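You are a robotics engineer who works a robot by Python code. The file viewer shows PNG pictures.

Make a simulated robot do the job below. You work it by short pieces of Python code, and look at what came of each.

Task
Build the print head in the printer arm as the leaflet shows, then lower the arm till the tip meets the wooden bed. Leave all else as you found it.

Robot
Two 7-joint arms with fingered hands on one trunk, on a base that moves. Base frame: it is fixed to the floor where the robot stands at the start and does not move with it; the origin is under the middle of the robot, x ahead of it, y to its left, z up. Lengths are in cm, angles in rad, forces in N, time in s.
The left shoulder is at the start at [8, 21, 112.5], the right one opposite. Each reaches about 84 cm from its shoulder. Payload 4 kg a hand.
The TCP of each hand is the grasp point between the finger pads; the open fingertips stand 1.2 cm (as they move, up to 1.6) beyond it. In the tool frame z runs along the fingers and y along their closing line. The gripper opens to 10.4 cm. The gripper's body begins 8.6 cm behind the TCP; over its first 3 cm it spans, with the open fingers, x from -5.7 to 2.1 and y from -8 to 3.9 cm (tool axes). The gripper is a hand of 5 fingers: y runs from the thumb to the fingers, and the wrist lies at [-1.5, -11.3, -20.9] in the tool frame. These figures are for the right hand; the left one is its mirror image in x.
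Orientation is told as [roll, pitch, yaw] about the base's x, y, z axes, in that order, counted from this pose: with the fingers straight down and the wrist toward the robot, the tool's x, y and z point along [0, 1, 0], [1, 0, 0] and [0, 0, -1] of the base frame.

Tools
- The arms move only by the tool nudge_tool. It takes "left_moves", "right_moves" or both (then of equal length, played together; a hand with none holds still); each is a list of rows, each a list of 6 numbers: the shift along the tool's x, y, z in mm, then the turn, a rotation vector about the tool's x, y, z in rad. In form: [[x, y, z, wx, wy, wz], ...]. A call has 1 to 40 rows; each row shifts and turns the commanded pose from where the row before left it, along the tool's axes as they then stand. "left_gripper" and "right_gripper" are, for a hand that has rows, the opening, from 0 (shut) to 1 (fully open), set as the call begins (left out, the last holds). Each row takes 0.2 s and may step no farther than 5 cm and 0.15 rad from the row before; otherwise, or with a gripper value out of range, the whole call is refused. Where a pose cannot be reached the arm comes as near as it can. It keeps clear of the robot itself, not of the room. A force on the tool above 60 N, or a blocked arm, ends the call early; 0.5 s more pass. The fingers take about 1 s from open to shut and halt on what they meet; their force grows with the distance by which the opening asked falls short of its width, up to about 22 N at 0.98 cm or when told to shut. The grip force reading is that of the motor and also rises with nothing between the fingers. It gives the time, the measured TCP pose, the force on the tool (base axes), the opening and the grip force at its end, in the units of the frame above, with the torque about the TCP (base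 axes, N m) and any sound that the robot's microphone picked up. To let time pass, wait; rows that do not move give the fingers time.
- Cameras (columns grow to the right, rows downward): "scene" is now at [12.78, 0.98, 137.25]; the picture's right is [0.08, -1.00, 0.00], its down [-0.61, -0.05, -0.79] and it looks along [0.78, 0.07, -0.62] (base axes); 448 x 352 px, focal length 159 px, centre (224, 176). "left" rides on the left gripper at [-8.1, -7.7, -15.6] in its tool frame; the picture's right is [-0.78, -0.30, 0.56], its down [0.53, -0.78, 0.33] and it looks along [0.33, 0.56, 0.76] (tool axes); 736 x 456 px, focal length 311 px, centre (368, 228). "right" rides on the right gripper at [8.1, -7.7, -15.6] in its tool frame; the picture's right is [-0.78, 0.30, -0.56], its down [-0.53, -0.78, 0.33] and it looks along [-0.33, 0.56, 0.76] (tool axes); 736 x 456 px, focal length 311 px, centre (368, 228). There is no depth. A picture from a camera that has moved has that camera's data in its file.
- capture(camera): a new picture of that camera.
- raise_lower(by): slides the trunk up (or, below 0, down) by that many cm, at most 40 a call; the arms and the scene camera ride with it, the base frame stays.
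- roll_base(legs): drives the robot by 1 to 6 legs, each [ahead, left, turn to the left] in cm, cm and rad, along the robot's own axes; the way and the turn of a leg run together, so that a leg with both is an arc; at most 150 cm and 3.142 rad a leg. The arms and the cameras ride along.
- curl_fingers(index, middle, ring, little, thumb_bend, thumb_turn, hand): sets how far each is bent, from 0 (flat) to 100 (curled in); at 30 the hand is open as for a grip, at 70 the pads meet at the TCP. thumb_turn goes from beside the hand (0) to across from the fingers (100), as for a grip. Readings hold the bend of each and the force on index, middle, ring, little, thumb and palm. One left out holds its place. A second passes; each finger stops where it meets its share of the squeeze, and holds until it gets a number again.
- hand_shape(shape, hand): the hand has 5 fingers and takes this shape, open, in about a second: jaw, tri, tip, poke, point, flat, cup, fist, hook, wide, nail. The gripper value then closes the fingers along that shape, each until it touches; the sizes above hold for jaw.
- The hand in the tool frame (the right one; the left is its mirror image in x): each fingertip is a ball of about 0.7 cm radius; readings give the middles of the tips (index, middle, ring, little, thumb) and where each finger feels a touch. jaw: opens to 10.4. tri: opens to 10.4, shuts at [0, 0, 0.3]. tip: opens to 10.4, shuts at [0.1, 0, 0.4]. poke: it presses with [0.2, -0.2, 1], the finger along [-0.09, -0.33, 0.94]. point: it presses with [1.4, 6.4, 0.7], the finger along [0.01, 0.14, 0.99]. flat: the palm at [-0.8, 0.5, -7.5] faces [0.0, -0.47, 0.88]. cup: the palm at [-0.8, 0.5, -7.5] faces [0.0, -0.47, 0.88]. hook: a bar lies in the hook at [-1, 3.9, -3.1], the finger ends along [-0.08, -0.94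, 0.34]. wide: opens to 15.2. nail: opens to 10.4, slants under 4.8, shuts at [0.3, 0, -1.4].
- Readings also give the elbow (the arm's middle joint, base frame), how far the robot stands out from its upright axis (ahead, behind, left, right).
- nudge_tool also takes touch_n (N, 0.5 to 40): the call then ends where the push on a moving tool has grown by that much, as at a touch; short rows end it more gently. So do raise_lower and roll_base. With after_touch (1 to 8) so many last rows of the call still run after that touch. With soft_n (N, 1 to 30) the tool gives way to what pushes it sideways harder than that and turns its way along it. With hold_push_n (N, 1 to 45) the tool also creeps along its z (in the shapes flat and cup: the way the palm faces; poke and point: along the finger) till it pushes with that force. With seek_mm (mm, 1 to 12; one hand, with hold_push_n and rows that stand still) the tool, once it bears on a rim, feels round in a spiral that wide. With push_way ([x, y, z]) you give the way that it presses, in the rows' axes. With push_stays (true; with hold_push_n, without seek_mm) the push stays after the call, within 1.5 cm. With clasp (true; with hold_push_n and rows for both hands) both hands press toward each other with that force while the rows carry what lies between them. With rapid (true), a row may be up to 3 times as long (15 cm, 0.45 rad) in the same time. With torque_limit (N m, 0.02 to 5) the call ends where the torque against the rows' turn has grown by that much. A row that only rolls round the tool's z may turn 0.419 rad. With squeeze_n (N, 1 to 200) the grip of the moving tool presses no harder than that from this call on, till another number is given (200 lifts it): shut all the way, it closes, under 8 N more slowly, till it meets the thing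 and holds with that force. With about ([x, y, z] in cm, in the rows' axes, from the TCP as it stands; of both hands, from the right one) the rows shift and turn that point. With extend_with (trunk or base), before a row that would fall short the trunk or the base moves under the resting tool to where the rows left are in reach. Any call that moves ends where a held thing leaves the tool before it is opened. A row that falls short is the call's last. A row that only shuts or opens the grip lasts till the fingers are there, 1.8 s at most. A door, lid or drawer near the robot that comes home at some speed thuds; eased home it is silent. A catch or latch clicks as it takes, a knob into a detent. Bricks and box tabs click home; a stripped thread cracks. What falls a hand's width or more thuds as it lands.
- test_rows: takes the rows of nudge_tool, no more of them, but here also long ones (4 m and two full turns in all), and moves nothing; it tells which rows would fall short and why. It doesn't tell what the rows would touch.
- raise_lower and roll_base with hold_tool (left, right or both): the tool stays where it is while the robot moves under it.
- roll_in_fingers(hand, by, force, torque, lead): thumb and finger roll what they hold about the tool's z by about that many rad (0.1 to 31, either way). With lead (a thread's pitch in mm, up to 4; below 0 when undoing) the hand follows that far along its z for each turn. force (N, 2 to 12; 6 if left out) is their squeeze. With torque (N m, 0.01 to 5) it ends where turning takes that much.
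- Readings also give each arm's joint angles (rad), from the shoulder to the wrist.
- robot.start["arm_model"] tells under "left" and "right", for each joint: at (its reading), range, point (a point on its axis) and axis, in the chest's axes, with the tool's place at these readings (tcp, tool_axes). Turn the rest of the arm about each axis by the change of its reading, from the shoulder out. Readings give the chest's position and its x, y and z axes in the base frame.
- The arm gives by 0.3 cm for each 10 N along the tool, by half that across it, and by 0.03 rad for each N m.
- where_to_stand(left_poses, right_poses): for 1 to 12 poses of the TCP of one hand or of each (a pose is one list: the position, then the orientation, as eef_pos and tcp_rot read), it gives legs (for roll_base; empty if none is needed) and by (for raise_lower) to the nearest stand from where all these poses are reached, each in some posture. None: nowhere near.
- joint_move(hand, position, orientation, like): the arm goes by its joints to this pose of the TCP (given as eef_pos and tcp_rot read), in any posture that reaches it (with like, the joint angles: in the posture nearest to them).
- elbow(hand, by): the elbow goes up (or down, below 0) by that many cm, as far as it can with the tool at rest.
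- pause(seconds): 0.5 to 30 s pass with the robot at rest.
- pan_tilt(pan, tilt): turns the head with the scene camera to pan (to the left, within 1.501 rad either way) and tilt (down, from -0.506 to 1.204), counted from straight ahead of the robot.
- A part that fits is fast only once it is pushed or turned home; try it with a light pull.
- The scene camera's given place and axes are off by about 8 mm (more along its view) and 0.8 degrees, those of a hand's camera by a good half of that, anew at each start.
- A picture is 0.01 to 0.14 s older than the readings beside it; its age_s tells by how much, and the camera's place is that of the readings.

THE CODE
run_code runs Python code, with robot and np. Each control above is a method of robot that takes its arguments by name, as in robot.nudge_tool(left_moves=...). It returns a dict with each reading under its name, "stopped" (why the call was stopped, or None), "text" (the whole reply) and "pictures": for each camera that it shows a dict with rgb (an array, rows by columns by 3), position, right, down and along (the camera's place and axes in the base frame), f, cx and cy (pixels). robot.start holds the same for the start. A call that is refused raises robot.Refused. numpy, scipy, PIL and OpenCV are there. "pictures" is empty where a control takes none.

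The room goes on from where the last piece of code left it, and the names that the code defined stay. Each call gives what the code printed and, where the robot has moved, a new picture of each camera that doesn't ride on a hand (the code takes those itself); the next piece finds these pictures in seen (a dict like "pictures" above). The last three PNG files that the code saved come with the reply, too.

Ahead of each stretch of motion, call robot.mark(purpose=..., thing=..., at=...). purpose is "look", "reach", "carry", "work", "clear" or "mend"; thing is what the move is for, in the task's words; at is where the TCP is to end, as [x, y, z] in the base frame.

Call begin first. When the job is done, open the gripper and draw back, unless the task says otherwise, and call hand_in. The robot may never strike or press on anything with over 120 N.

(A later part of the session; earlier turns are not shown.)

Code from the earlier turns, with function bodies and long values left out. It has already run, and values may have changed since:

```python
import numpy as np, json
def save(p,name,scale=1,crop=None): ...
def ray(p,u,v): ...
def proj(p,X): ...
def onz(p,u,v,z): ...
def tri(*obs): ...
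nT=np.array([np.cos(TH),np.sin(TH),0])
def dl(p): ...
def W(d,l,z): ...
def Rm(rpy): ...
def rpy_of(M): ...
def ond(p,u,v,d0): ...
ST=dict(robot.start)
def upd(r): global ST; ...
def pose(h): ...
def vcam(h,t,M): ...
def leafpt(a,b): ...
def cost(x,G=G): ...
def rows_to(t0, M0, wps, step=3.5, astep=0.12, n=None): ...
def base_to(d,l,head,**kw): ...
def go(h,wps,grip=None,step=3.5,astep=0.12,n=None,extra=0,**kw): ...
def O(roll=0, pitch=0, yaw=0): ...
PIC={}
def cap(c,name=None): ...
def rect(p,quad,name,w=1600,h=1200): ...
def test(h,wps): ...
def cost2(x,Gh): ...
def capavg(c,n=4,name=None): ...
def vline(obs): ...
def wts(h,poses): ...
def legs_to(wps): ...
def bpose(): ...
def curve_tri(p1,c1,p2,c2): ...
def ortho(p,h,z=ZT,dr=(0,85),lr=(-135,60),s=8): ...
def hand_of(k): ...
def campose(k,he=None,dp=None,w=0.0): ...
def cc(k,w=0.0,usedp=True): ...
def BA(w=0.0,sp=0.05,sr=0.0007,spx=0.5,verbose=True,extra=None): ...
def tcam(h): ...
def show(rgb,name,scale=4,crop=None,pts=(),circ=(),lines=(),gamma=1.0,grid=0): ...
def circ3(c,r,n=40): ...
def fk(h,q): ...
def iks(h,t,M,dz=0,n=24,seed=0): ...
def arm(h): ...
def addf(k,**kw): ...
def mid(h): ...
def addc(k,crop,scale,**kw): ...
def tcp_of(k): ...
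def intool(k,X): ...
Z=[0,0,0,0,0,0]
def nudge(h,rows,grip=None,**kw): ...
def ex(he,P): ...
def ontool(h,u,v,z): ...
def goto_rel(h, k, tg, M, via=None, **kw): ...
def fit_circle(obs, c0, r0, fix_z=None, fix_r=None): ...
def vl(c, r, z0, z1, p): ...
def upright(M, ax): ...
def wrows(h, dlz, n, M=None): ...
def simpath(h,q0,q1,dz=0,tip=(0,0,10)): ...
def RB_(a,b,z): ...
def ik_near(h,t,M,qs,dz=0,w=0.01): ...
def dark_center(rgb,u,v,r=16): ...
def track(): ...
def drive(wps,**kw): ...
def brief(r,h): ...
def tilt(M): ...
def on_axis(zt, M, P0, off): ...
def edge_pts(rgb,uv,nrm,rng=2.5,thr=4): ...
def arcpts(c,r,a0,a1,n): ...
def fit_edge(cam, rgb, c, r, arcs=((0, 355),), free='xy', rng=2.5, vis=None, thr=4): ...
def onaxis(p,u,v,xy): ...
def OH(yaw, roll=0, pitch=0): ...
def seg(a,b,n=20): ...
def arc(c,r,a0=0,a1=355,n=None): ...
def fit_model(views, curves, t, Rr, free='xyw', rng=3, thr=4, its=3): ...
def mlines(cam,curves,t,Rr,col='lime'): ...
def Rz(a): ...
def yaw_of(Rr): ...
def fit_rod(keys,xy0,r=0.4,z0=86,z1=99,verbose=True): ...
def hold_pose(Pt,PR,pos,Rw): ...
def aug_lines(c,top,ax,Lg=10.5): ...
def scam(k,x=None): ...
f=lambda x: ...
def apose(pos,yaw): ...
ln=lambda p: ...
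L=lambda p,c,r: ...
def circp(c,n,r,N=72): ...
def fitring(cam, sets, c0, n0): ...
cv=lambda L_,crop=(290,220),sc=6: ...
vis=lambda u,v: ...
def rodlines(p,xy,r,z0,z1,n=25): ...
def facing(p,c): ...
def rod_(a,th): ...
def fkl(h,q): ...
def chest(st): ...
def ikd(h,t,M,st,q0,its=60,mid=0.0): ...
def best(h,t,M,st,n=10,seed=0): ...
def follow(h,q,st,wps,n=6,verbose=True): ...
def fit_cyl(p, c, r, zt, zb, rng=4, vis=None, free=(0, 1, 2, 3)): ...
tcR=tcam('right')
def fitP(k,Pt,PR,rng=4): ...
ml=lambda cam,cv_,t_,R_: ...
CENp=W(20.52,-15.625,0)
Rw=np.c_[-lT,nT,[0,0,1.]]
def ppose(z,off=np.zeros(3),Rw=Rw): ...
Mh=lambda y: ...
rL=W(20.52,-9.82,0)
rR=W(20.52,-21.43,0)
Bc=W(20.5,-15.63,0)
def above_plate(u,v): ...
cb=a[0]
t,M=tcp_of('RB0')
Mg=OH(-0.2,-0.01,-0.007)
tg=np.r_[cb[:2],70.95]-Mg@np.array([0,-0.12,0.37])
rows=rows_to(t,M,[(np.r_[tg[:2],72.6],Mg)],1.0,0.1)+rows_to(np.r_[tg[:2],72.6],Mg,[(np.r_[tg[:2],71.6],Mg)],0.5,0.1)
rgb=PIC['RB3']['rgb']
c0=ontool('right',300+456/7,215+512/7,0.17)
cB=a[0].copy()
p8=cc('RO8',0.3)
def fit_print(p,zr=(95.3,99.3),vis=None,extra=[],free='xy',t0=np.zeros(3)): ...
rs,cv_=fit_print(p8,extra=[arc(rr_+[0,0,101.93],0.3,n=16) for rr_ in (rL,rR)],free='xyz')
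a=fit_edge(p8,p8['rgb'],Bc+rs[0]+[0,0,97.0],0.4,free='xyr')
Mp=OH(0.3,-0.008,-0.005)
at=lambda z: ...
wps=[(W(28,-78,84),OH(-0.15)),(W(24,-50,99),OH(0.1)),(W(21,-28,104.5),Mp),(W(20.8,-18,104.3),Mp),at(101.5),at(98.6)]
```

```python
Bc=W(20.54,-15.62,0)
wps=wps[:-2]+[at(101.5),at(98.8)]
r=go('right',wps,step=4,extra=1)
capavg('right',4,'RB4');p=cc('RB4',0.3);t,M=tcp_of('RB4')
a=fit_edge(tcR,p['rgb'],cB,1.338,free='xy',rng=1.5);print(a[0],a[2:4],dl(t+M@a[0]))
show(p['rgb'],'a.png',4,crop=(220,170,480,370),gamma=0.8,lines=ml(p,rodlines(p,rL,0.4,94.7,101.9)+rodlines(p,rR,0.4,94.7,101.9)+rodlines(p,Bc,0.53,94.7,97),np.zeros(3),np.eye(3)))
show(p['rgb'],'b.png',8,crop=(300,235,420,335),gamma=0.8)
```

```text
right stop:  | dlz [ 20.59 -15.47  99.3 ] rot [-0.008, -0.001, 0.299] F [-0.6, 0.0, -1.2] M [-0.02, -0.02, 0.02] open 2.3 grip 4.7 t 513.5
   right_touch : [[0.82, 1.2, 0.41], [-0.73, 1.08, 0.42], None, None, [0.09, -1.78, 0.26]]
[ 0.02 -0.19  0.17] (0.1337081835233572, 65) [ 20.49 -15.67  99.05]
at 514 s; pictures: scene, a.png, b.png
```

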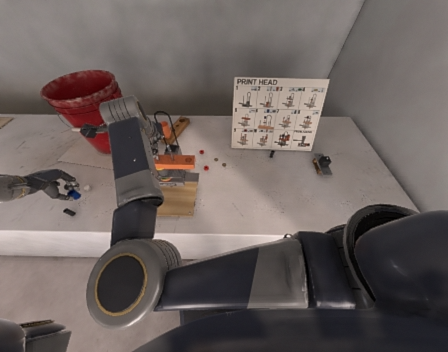

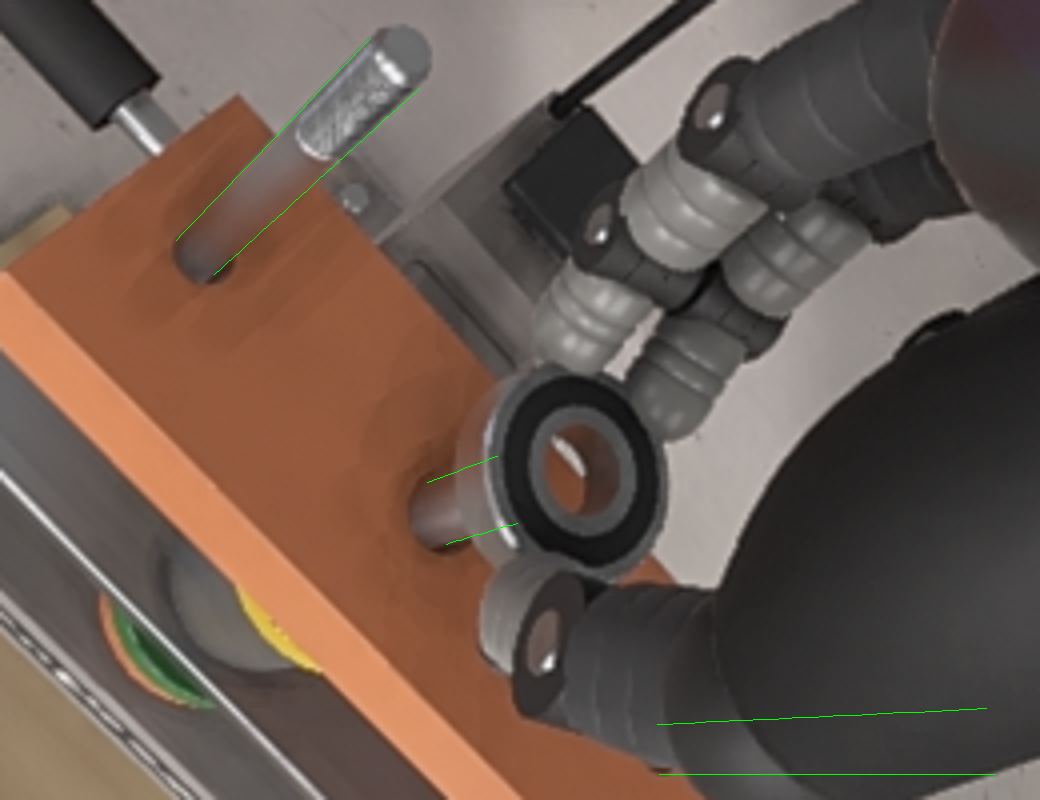

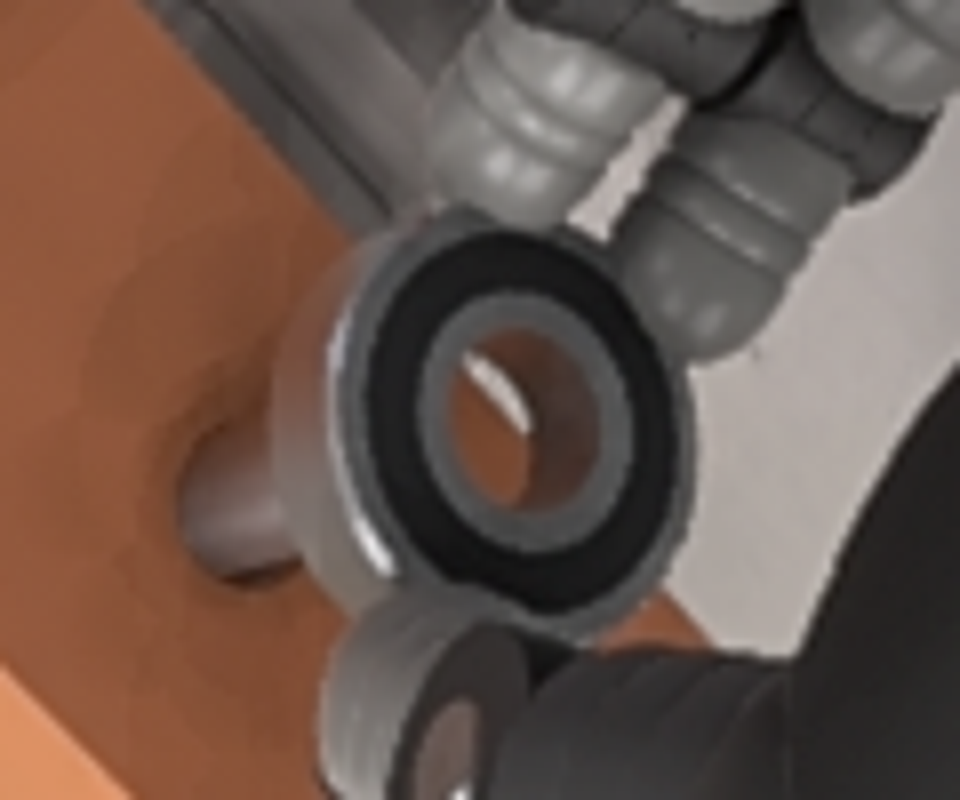

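```python
cB=a[0].copy()
PZ=94.64
def plate_edges(z=PZ): 
    P=lambda x,y,zz=z:CENp+Rw@[x,y,0]+[0,0,zz]
    return [seg(P(-7.3,-2.44),P(0,-2.44),30),seg(P(-7.46,-2.3),P(-7.46,2.3),20),seg(P(-7.3,2.44),P(-2,2.44),20)]
cv_=rodlines(p,rL,0.4,95,99.3,24)+[arc(rL+[0,0,101.93],0.3,n=16)]+plate_edges()
rs=fit_model([(p,p['rgb'],None)],cv_,np.zeros(3),np.eye(3),free='xyz',rng=2.5);print(dl(rs[0])-dl(np.zeros(3)),rs[2:])
a0=facing(p,Bc)
sh=rodlines(p,Bc,0.55,94.8,95.5,8)+[arc(Bc+[0,0,PZ],0.62,a0-60,a0+60,12)]
r2=fit_model([(p,p['rgb'],None)],sh,rs[0],np.eye(3),free='xy',rng=2.5);print(dl(r2[0])-dl(np.zeros(3)),r2[2:])
show(p['rgb'],'a.png',7,crop=(220,170,380,330),gamma=0.8,lines=ml(p,cv_,rs[0],np.eye(3))+ml(p,sh,r2[0],np.eye(3))+[(L(p,CENp+rs[0]+[0,0,PZ],0.68),'cyan')])
```

```text
[ 0.19  0.03 -0.19] (0.12, 99, [0.011, 0.007, 0.031])
[ 0.15 -0.07 -0.19] (0.17, 24, [0.014, 0.007])
at 514 s; pictures: a.png
```

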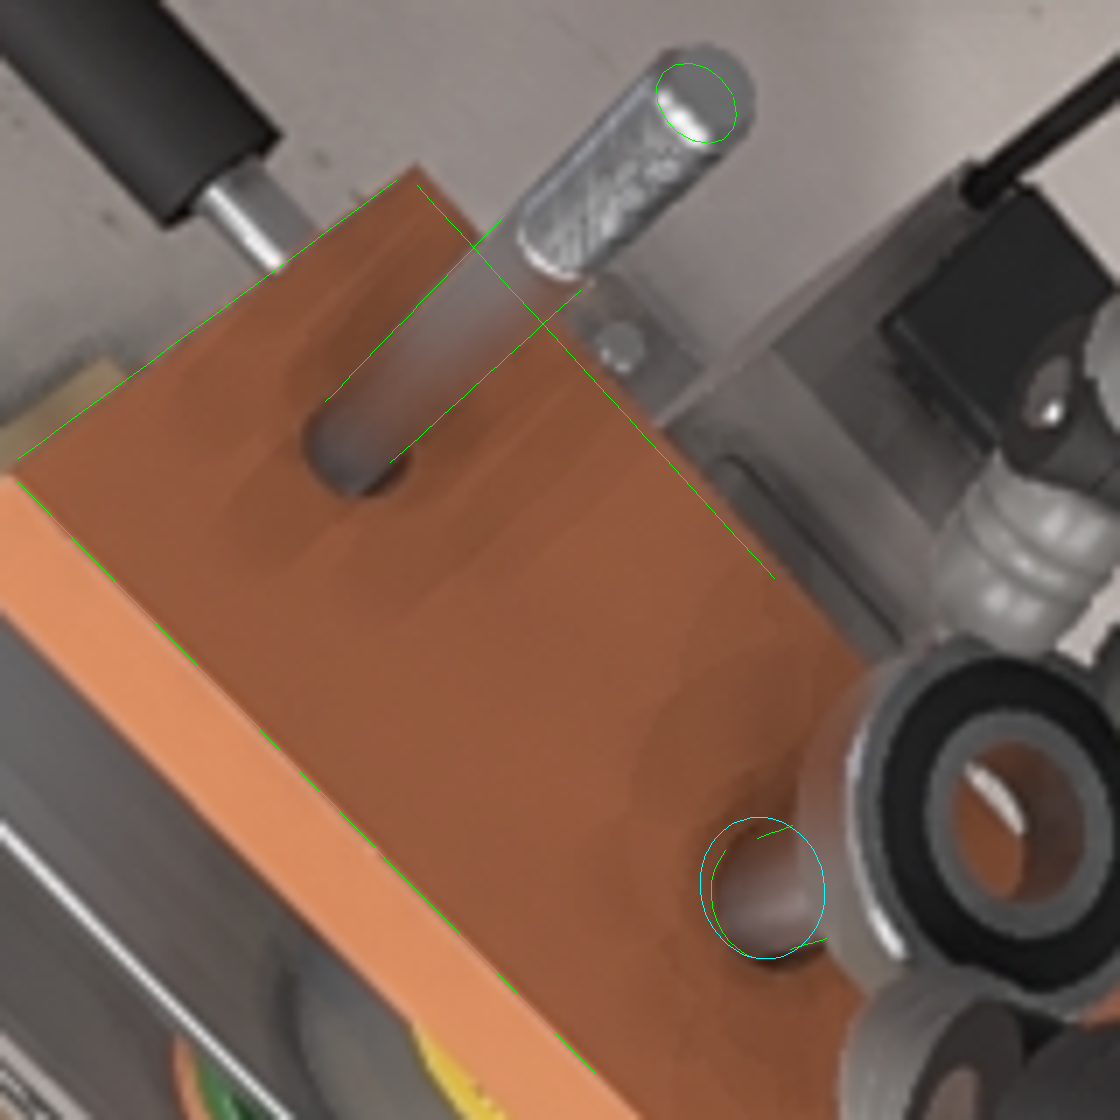

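```python
r=nudge('right',wrows('right',[0.13,0.05,-0.6],1)+wrows('right',[0,0,-3.3],10),touch_n=3)
capavg('right',4,'RB5');p=cc('RB5',0.3);t,M=tcp_of('RB5')
a=fit_edge(tcR,p['rgb'],cB,1.338,free='xy',rng=1.5);print(a[0],a[2:4],dl(t+M@a[0]))
show(p['rgb'],'a.png',5,crop=(260,170,480,370),gamma=0.8)
```

```text
right stop: stopped in row 11 (right hand): the force on the tool changed by as mu | dlz [ 20.72 -15.66  95.69] rot [-0.008, -0.001, 0.299] F [1.0, 0.9, 0.8] M [0.01, -0.07, -0.01] open 2.36 grip 6.5 t 516.3
   right_touch : [[0.8, 1.26, 0.5], [-0.57, 1.11, 0.31], None, None, [0.08, -1.8, 0.3]]
[ 0.06 -0.2   0.17] (0.16111244356512913, 57) [ 20.49 -15.75  95.52]
at 516 s; pictures: scene, a.png
```

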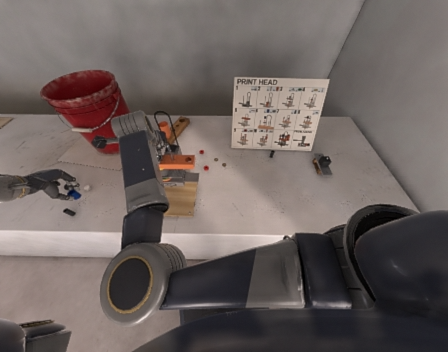

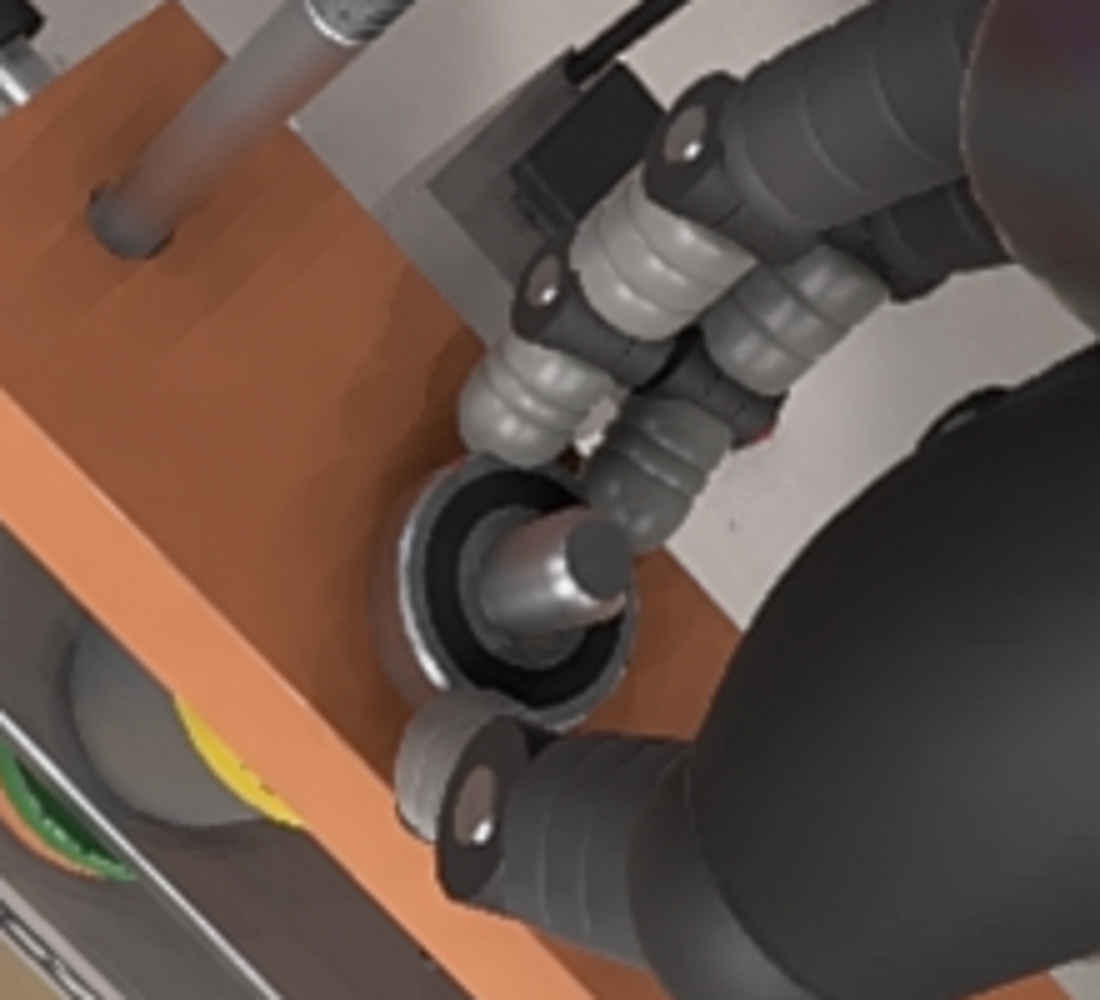

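```python
def rows2(wL,wR,step=3.8,astep=0.12,delayL=0,delayR=0,tL=None,tR=None):
    a=[Z]*delayL+rows_to(*(tL or pose('left')),wL,step,astep);b=[Z]*delayR+rows_to(*(tR or pose('right')),wR,step,astep)
    n=max(len(a),len(b));return a+[Z]*(n-len(a)),b+[Z]*(n-len(b))
def both(a,b,gl=None,gr=None,**kw):
    k=dict(left_moves=[[float(x) for x in r] for r in a],right_moves=[[float(x) for x in r] for r in b])
    if gl is not None: k['left_gripper']=gl
    if gr is not None: k['right_gripper']=gr
    r=upd(robot.nudge_tool(**k,**kw));brief(r,'left');brief(r,'right');return r
# coupler in the left hand
capavg('left',4,'LC3');tcL=tcam('left')
def cyl_tool(cam,rgb,c,n,r,Ln,vis=None,free='xy',rng=2.5):
    # held cylinder: top centre c, axis n (down); model z is up
    n=n/np.linalg.norm(n);zc=-n;xc=np.cross([0,1,0],zc);xc/=np.linalg.norm(xc);Rr=np.c_[xc,np.cross(zc,xc),zc]
    pm=dict(position=Rr.T@(cam['position']-c));a0=facing(pm,np.zeros(3))
    cv_=[arc([0,0,0],r,a0+95,a0+265,24),arc([0,0,-Ln],r,a0-80,a0+80,20)]+rodlines(pm,np.zeros(3),r,-Ln+0.1,-0.1,12)
    res=fit_model([(cam,rgb,vis)],cv_,np.array(c,float),Rr,free=free,rng=rng,its=4)
    return res[0],-res[1][:,2],res[2:],ml(cam,cv_,res[0],res[1])
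c0=ontool('left',310+355/8,240+357/8,-0.6)
thumbL=lambda u,v: not (v>299 and u<386)
cC,nC,info,ln=cyl_tool(tcL,PIC['LC3']['rgb'],c0,np.array([0,0,1.]),1.22,2.98,vis=thumbL,free='xyuv');print(cC,nC,info)
show(PIC['LC3']['rgb'],'a.png',8,crop=(310,240,430,340),gamma=0.7,lines=ln)
t,M=pose('right')
MpL=upright(OH(-0.2),nC);Cb=cC+2.98*nC
atL=lambda z:(Bc+[0,0,z]-MpL@Cb,MpL)
wR=[(t+[0,0,9],M),(W(23,-32,104.5),OH(0.15)),(W(36,-58,92),OH(-0.15)),(W(44,-67.3,82),OH(-0.25)),(W(44.8,-67.85,78),OH(-0.25))]
wL=[(W(9,-3,100.5),OH(-0.05)),(W(15,-14,101.5),MpL),atL(98.0)]
a,b=rows2(wL,wR,delayL=12,delayR=2);print(len(a))
r=robot.test_rows(left_moves=a,right_moves=b);print(r['text'])
```

```text
[ 0.06  0.18 -0.6 ] [ 0.   -0.02  1.  ] (0.16, 44, [0.016, 0.015, 0.009, 0.008])
26
every row is in reach
left fingertips at the last pose, as now bent (base frame): [[71.4, 8.8, 100.0], [71.0, 10.4, 100.0], [68.8, 11.7, 106.9], [68.4, 12.8, 107.4], [68.1, 9.0, 100.1]]
right fingertips at the last pose, as now bent (base frame): [[112.6, -29.9, 77.6], [112.7, -31.7, 77.7], [110.9, -33.5, 84.4], [110.9, -34.8, 84.9], [108.7, -31.2, 77.6]]
at 516 s; pictures: scene, a.png
```

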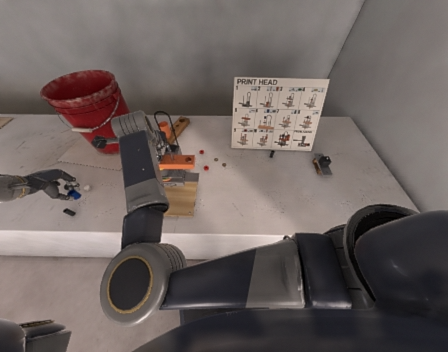

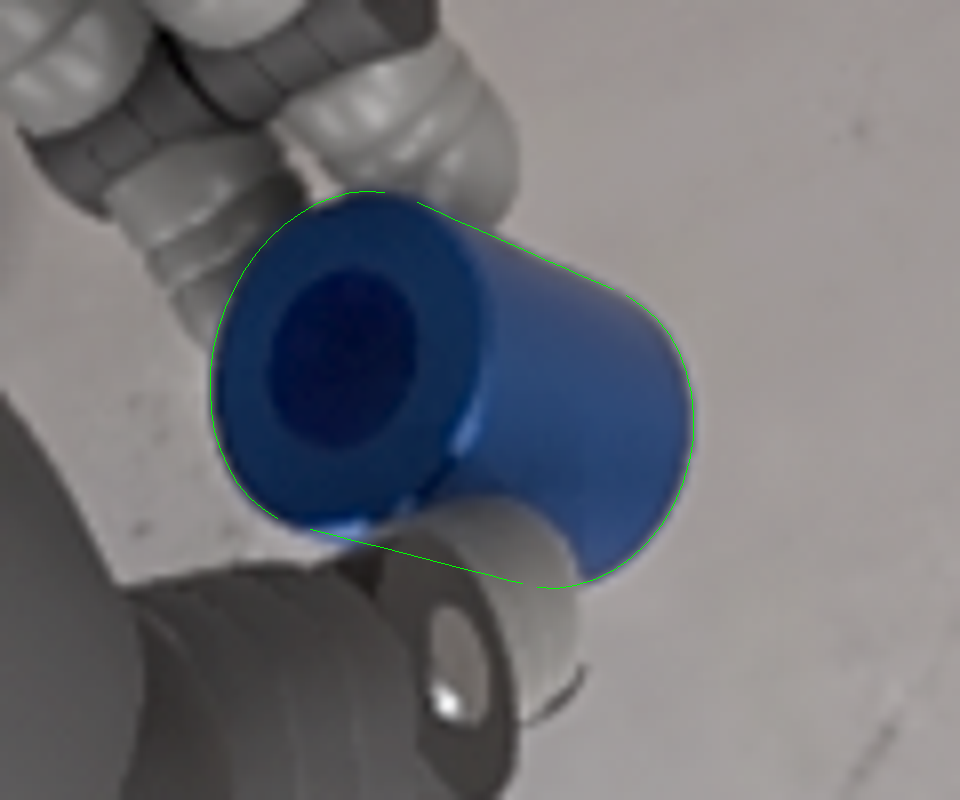

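```python
c0=ontool('left',*proj(tcL,cC),-0.75)
cC,nC,info,ln=cyl_tool(tcL,PIC['LC3']['rgb'],c0,nC,1.22,2.98,vis=thumbL,free='xyuv');print(cC,nC,info)
MpL=upright(OH(-0.2),nC);Cb=cC+2.98*nC
wL=[(W(9,-3,100.5),OH(-0.05)),(W(15,-14,101.5),MpL),atL(98.0)]
robot.mark(purpose='clear',thing='bearing',at=[float(x) for x in t+[0,0,9]])
r=nudge('right',[Z,Z]+wrows('right',[0,0,9],3),grip=0.4)
capavg('right',4,'RB6')
a,b=rows2(wL,wR[1:],delayL=7)
robot.mark(purpose='carry',thing='blue coupler',at=[float(x) for x in atL(95.55)[0]])
r=both(a+[Z],b+[Z])
capavg('left',4,'LC4');capavg('right',4,'RS0')
show(PIC['RB6']['rgb'],'a.png',2);show(PIC['LC4']['rgb'],'b.png',2);show(PIC['RS0']['rgb'],'c.png',2)
```

```text
[-0.06  0.06 -0.75] [0.03 0.   1.  ] (0.13, 43, [0.017, 0.014, 0.008, 0.008])
right stop:  | dlz [ 20.73 -15.9  104.8 ] rot [-0.008, -0.001, 0.299] F [0.8, -0.2, -0.5] M [-0.01, -0.02, 0.03] open 4.17 grip 0.0 t 518.6
left stop:  | dlz [ 20.56 -15.95 100.39] rot [-0.025, -0.001, -0.196] F [-0.1, 0.2, -0.7] M [0.0, -0.01, -0.03] open 1.63 grip 8.7 t 524.0
   left_touch : [[-0.6, 1.13, 0.42], [0.57, 0.98, 0.42], None, None, [0.02, -1.15, 0.25]]
right stop:  | dlz [ 45.01 -67.7   77.51] rot [0.005, 0.0, -0.243] F [-0.3, 0.2, -0.1] M [0.0, 0.0, 0.02] open 4.17 grip 0.0 t 524.0
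at 524 s; pictures: scene, a.png, b.png, c.png
```

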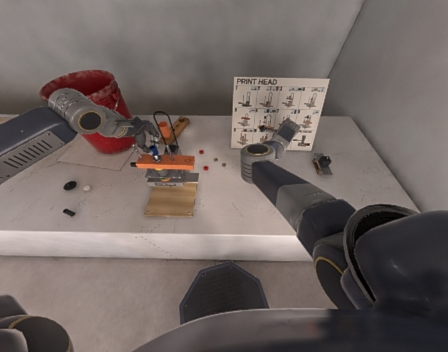

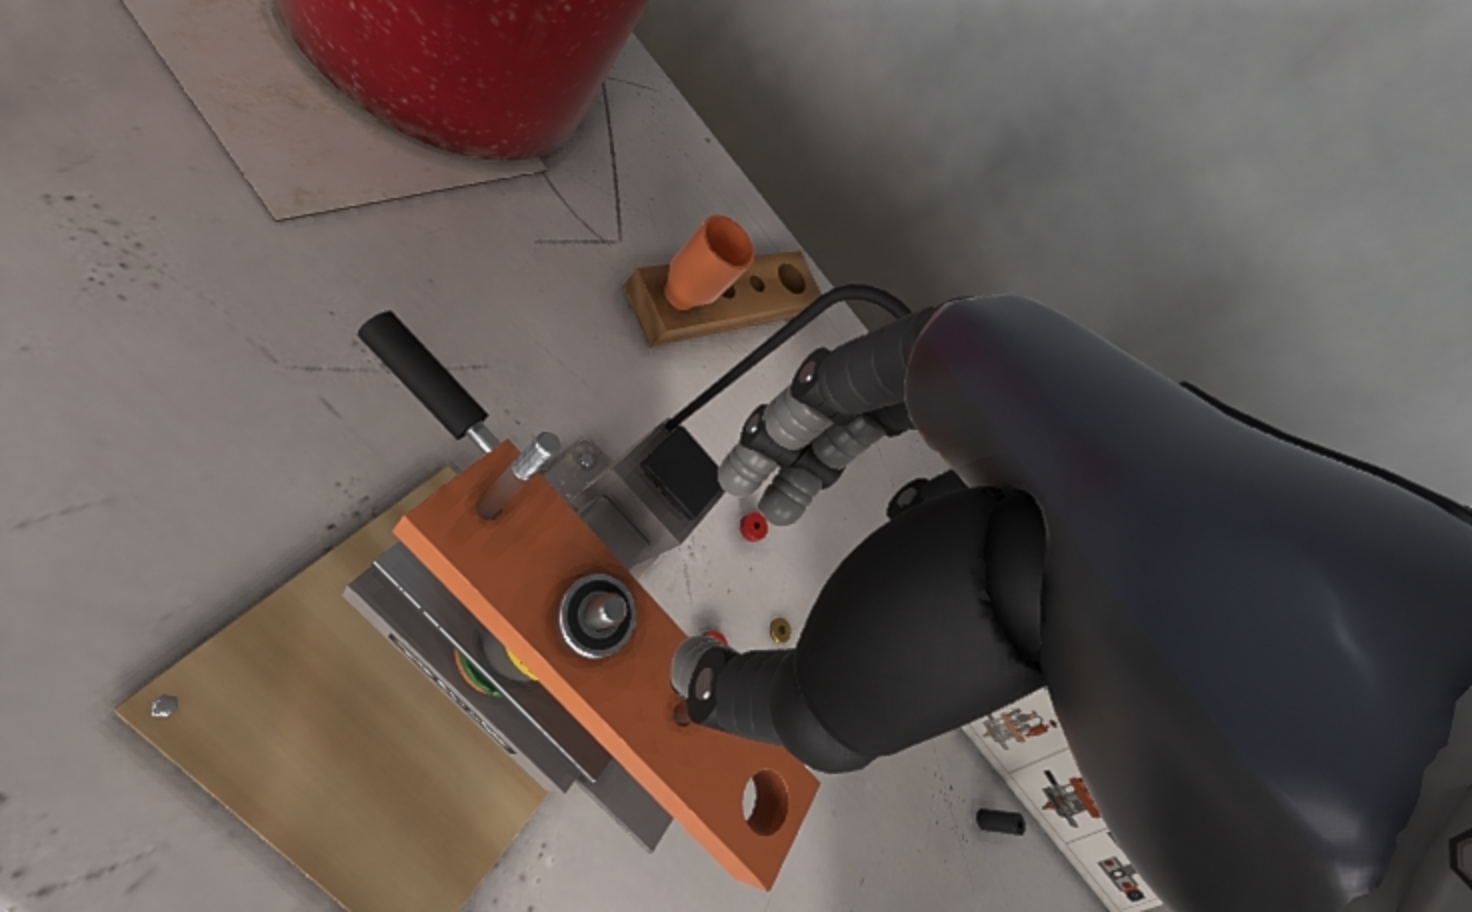

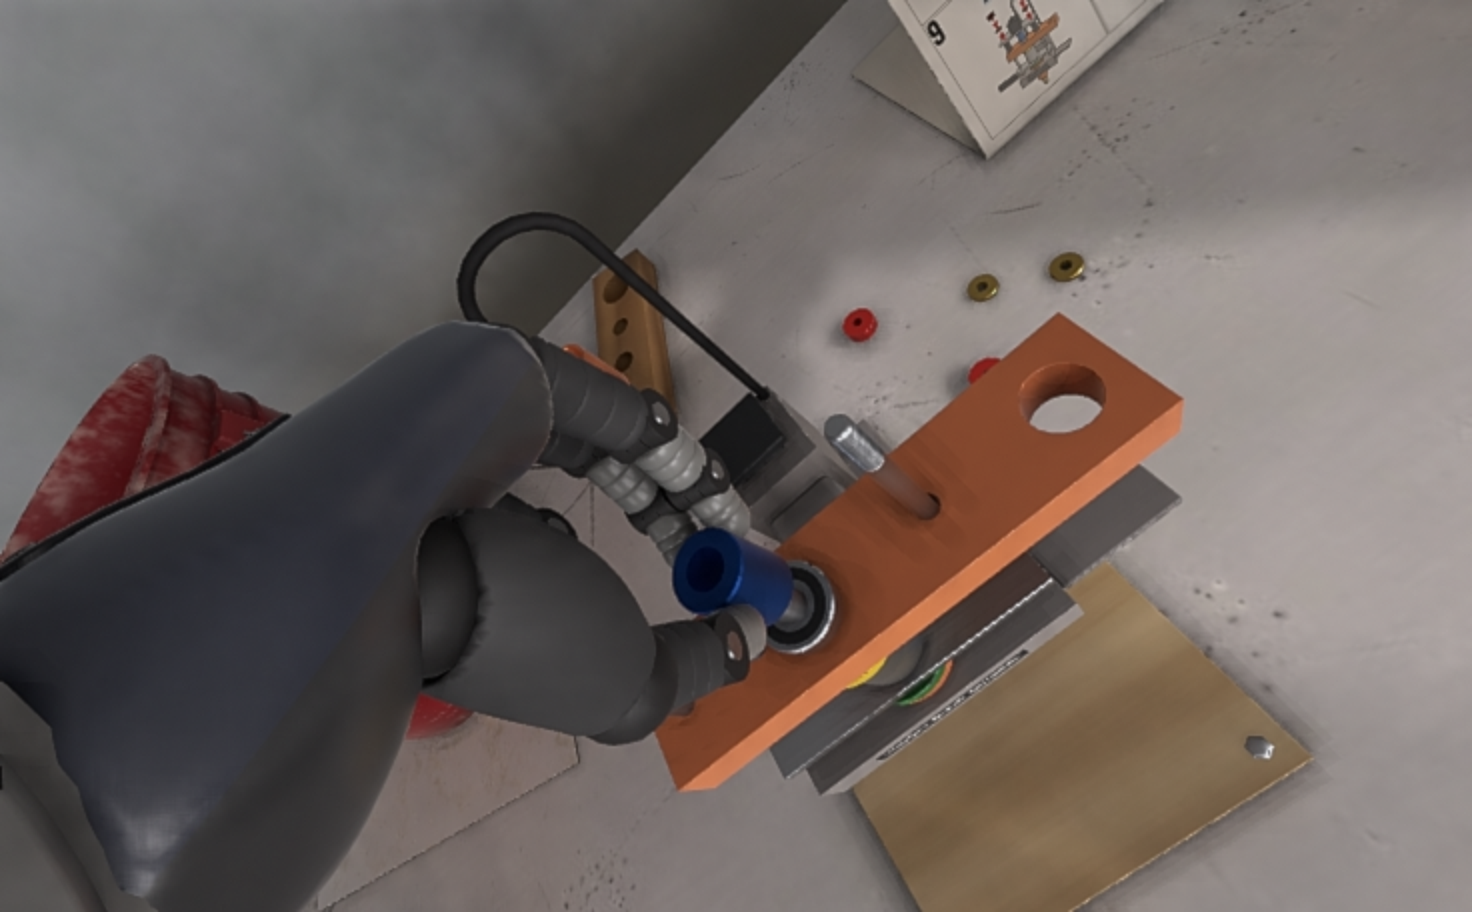

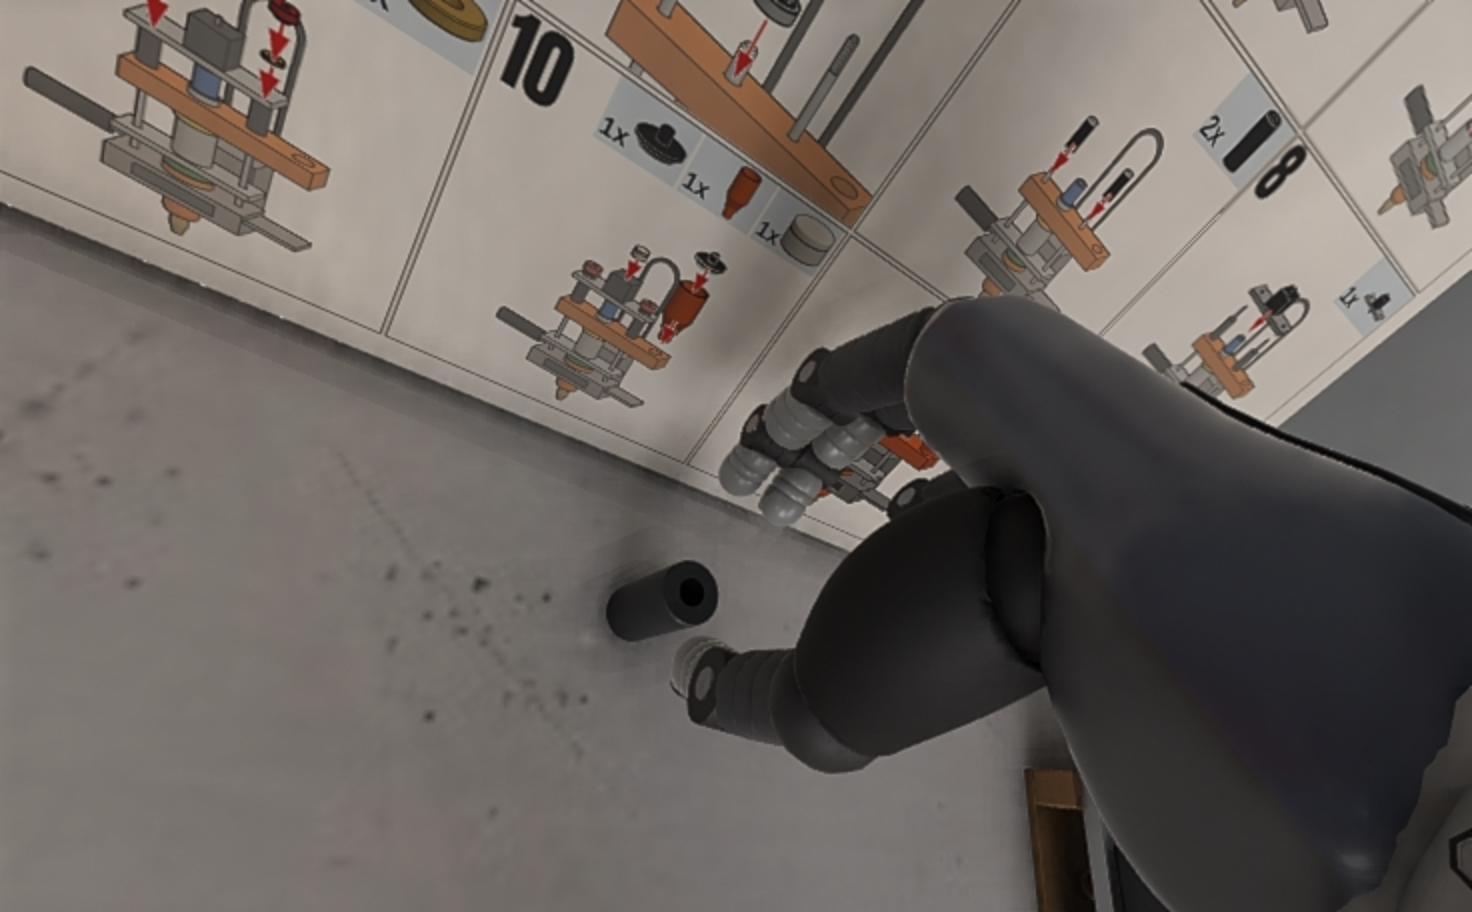

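```python
p=cc('LC4',0.3);t,M=tcp_of('LC4')
cC,nC,info,ln=cyl_tool(tcL,p['rgb'],cC,nC,1.22,2.98,vis=lambda u,v:thumbL(u,v) and u<388,free='xy');print(cC,nC,info)
Cb=cC+2.98*nC;print('coupler bottom',dl(t+M@Cb))
a0=facing(p,Bc)
rod=rodlines(p,rR,0.4,95,99.3,24)
sh=[arc(Bc+[0,0,95.54],1.338,a0-110,a0+100,30),arc(Bc+[0,0,95.54],0.913,a0-90,a0+80,24)]
for fr in ('xy','xyz'):
    r2=fit_model([(p,p['rgb'],lambda u,v:np.hypot(u-378,v-294)>21)],sh+rod,np.zeros(3),np.eye(3),free=fr,rng=2.5);print(dl(r2[0])-dl(np.zeros(3)),r2[2:])
r2=fit_model([(p,p['rgb'],lambda u,v:np.hypot(u-378,v-294)>21)],sh,np.zeros(3),np.eye(3),free='xy',rng=2.5);print(dl(r2[0])-dl(np.zeros(3)),r2[2:])
show(p['rgb'],'a.png',8,crop=(330,195,480,340),gamma=0.7,lines=ln+ml(p,sh+rod+[arc(rR+[0,0,101.93],0.3)],r2[0],np.eye(3)))
q=cc('RB6',0.3);a=fit_edge(q,q['rgb'],Bc+[0,0,95.54],1.338,free='xy');b=fit_edge(q,q['rgb'],a[0]+[0,0,1.46],0.46,free='xy');print(dl(a[0]),a[2:4],dl(b[0]),b[2:4])
show(q['rgb'],'b.png',16,crop=(270,280,330,335),gamma=0.8,lines=[L(q,a[0],1.338),L(q,b[0],0.46)])
```

```text
[-0.05  0.08 -0.75] [0.03 0.   1.  ] (0.12, 31, [0.007, 0.008])
coupler bottom [ 20.63 -15.9   98.18]
[ 0.1  -0.02  0.  ] (0.13, 59, [0.006, 0.006])
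[ 0.23  0.09 -0.34] (0.23, 92, [0.015, 0.01, 0.036])
[ 0.1  -0.01  0.  ] (0.12, 49, [0.006, 0.006])
[ 20.47 -15.59  95.54] (0.3824801162651909, 46) [ 20.54 -15.64  97.  ] (0.43450113991212225, 37)
at 524 s; pictures: a.png, b.png
```

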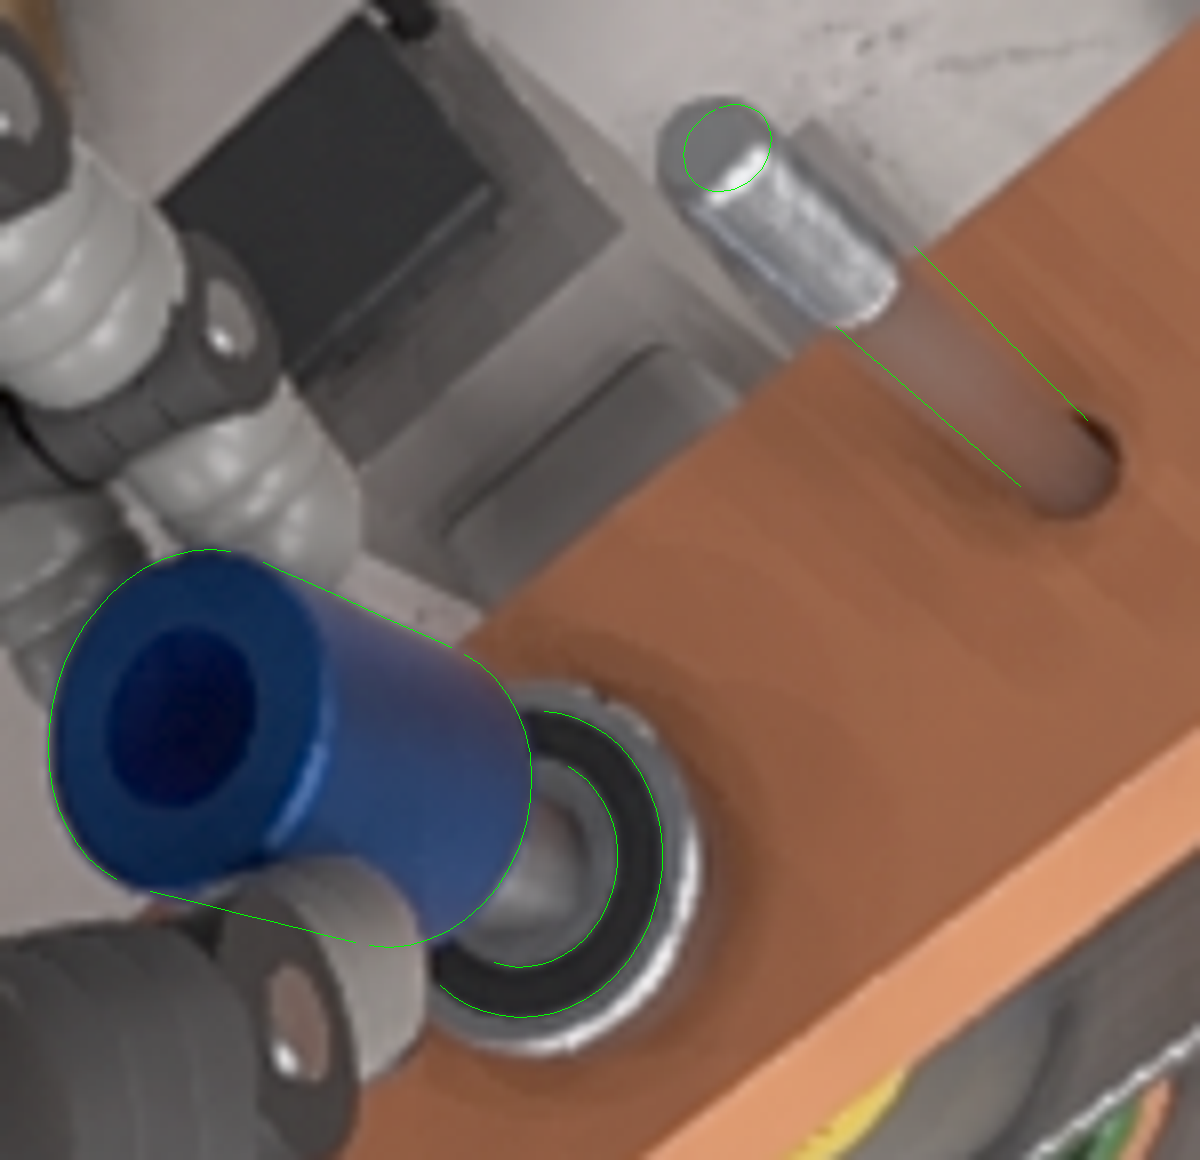

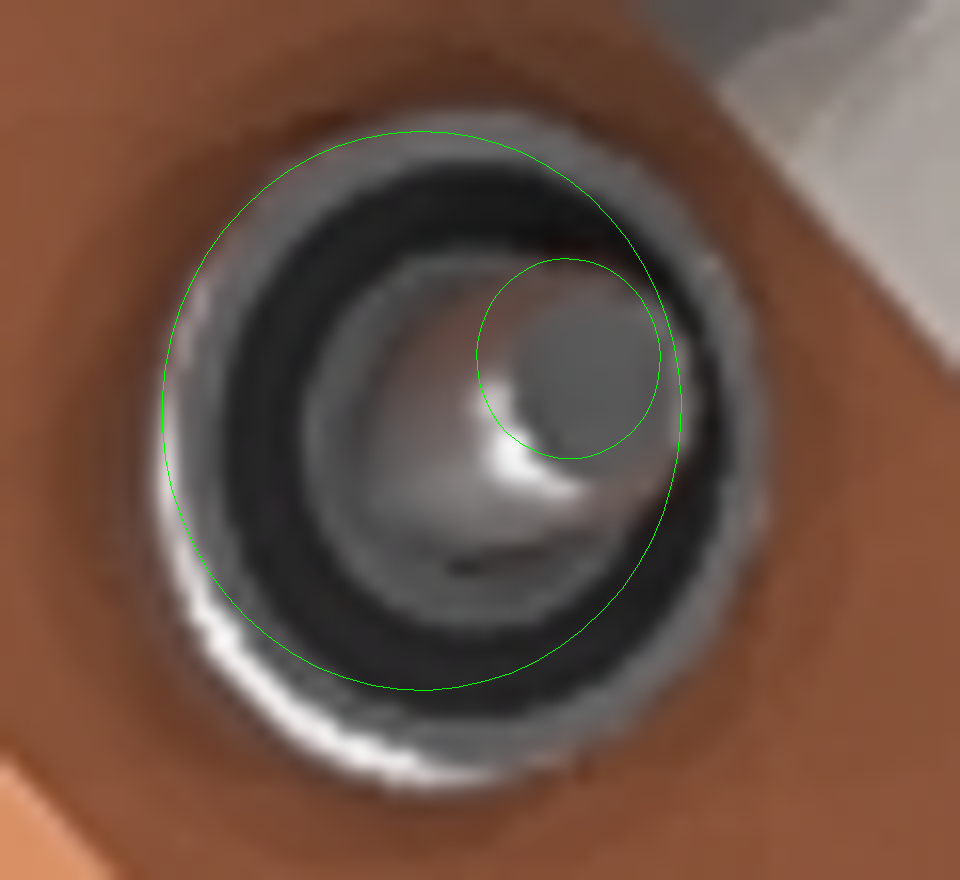

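```python
a=fit_edge(q,q['rgb'],onz(q,270+475/16,280+440/16,95.54),1.338,free='xy',rng=1.2);b=onz(q,270+595/16,280+378/16,97.0);print(dl(a[0]),a[2:4],dl(b))
ds=dl(b)-dl(a[0]);corr=dl(Bc+r2[0])+0.7*ds-dl(t+M@Cb);print(corr)
r=nudge('left',wrows('left',[corr[0],corr[1],-0.6],1)+wrows('left',[0,0,-2.6],8),touch_n=5)
capavg('left',4,'LC5');p=cc('LC5',0.3);t,M=tcp_of('LC5');print(dl(t+M@Cb))
show(p['rgb'],'a.png',6,crop=(310,200,480,360),gamma=0.7)
```

```text
[ 20.55 -15.89  95.54] (0.07827161546914149, 66) [ 20.56 -15.8   97.  ]
[  0.02   0.33 -97.16]
left stop: stopped in row 5 (left hand): the force on the tool changed by as much | dlz [ 20.54 -15.34  98.96] rot [-0.025, -0.001, -0.196] F [1.2, -0.4, 0.1] M [0.0, 0.01, 0.01] open 1.64 grip 8.9 t 525.6
   left_touch : [[-0.58, 1.1, 0.36], [0.68, 1.03, 0.39], None, None, [0.06, -1.25, 0.3]]
[ 20.6  -15.37  96.87]
at 526 s; pictures: scene, a.png
```

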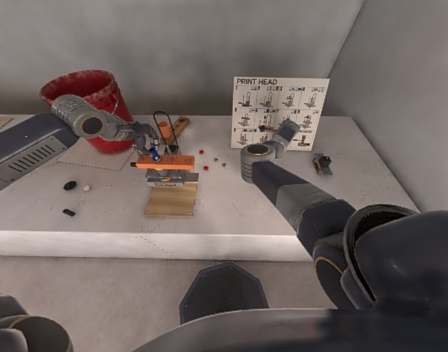

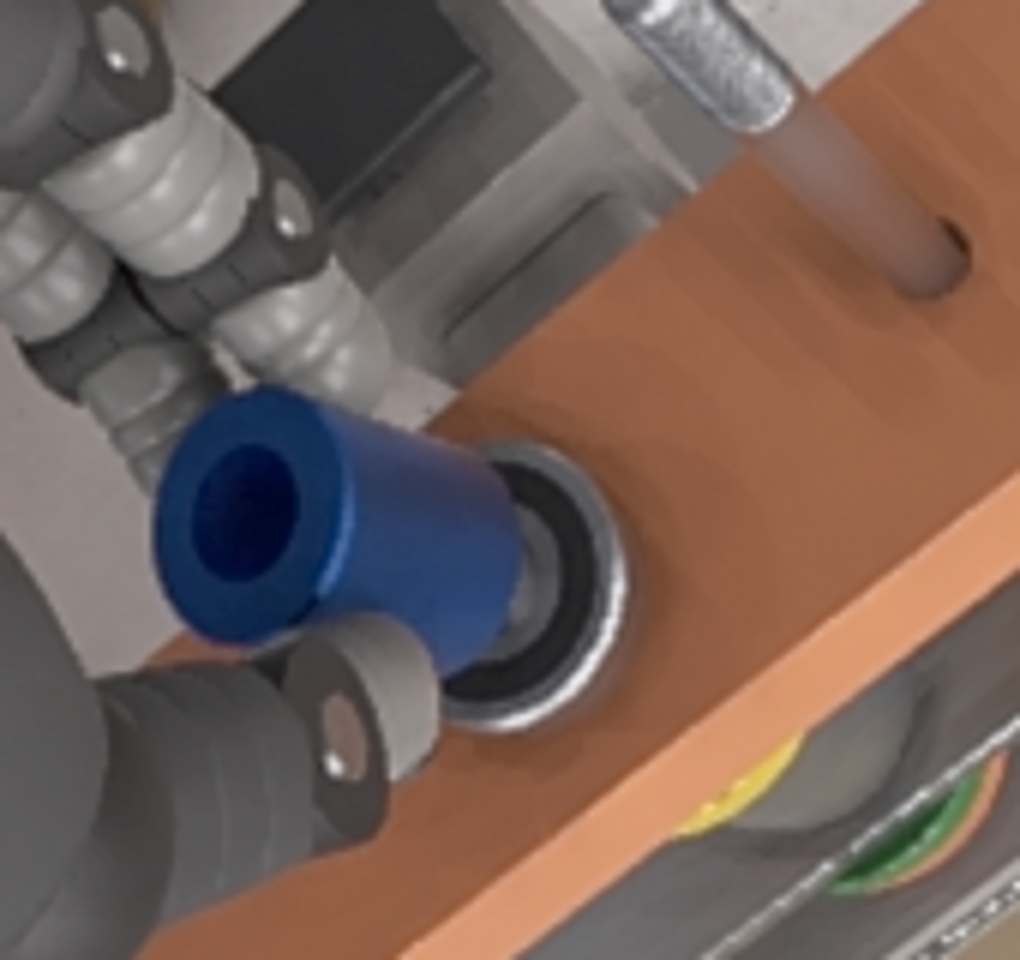

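```python
cC2,nC2,info,ln=cyl_tool(tcL,p['rgb'],cC,nC,1.22,2.98,vis=thumbL,free='xyuv',rng=2);print(cC2,nC2,info)
r2=fit_model([(p,p['rgb'],lambda u,v:np.hypot(u-378,v-294)>21)],sh,np.array(0.1*nT),np.eye(3),free='xy',rng=2.5);print(dl(Bc+r2[0]),r2[2:])
print('coupler bottom',dl(t+M@(cC2+2.98*nC2)),'top',dl(t+M@cC2))
show(p['rgb'],'a.png',9,crop=(325,195,480,340),gamma=0.7,lines=ln+ml(p,sh+rod,r2[0],np.eye(3)))
capavg('scene',5,'S_C5');show(PIC['S_C5']['rgb'],'b.png',16,crop=(135,130,190,180),gamma=0.8)
```

```text
[ 0.08  0.12 -0.76] [-0.06 -0.01  1.  ] (0.18, 41, [0.017, 0.019, 0.015, 0.01])
[ 20.56 -15.51   0.  ] (0.12, 44, [0.005, 0.006])
coupler bottom [ 20.59 -15.49  96.88] top [ 20.66 -15.26  99.85]
at 526 s; pictures: a.png, b.png
```

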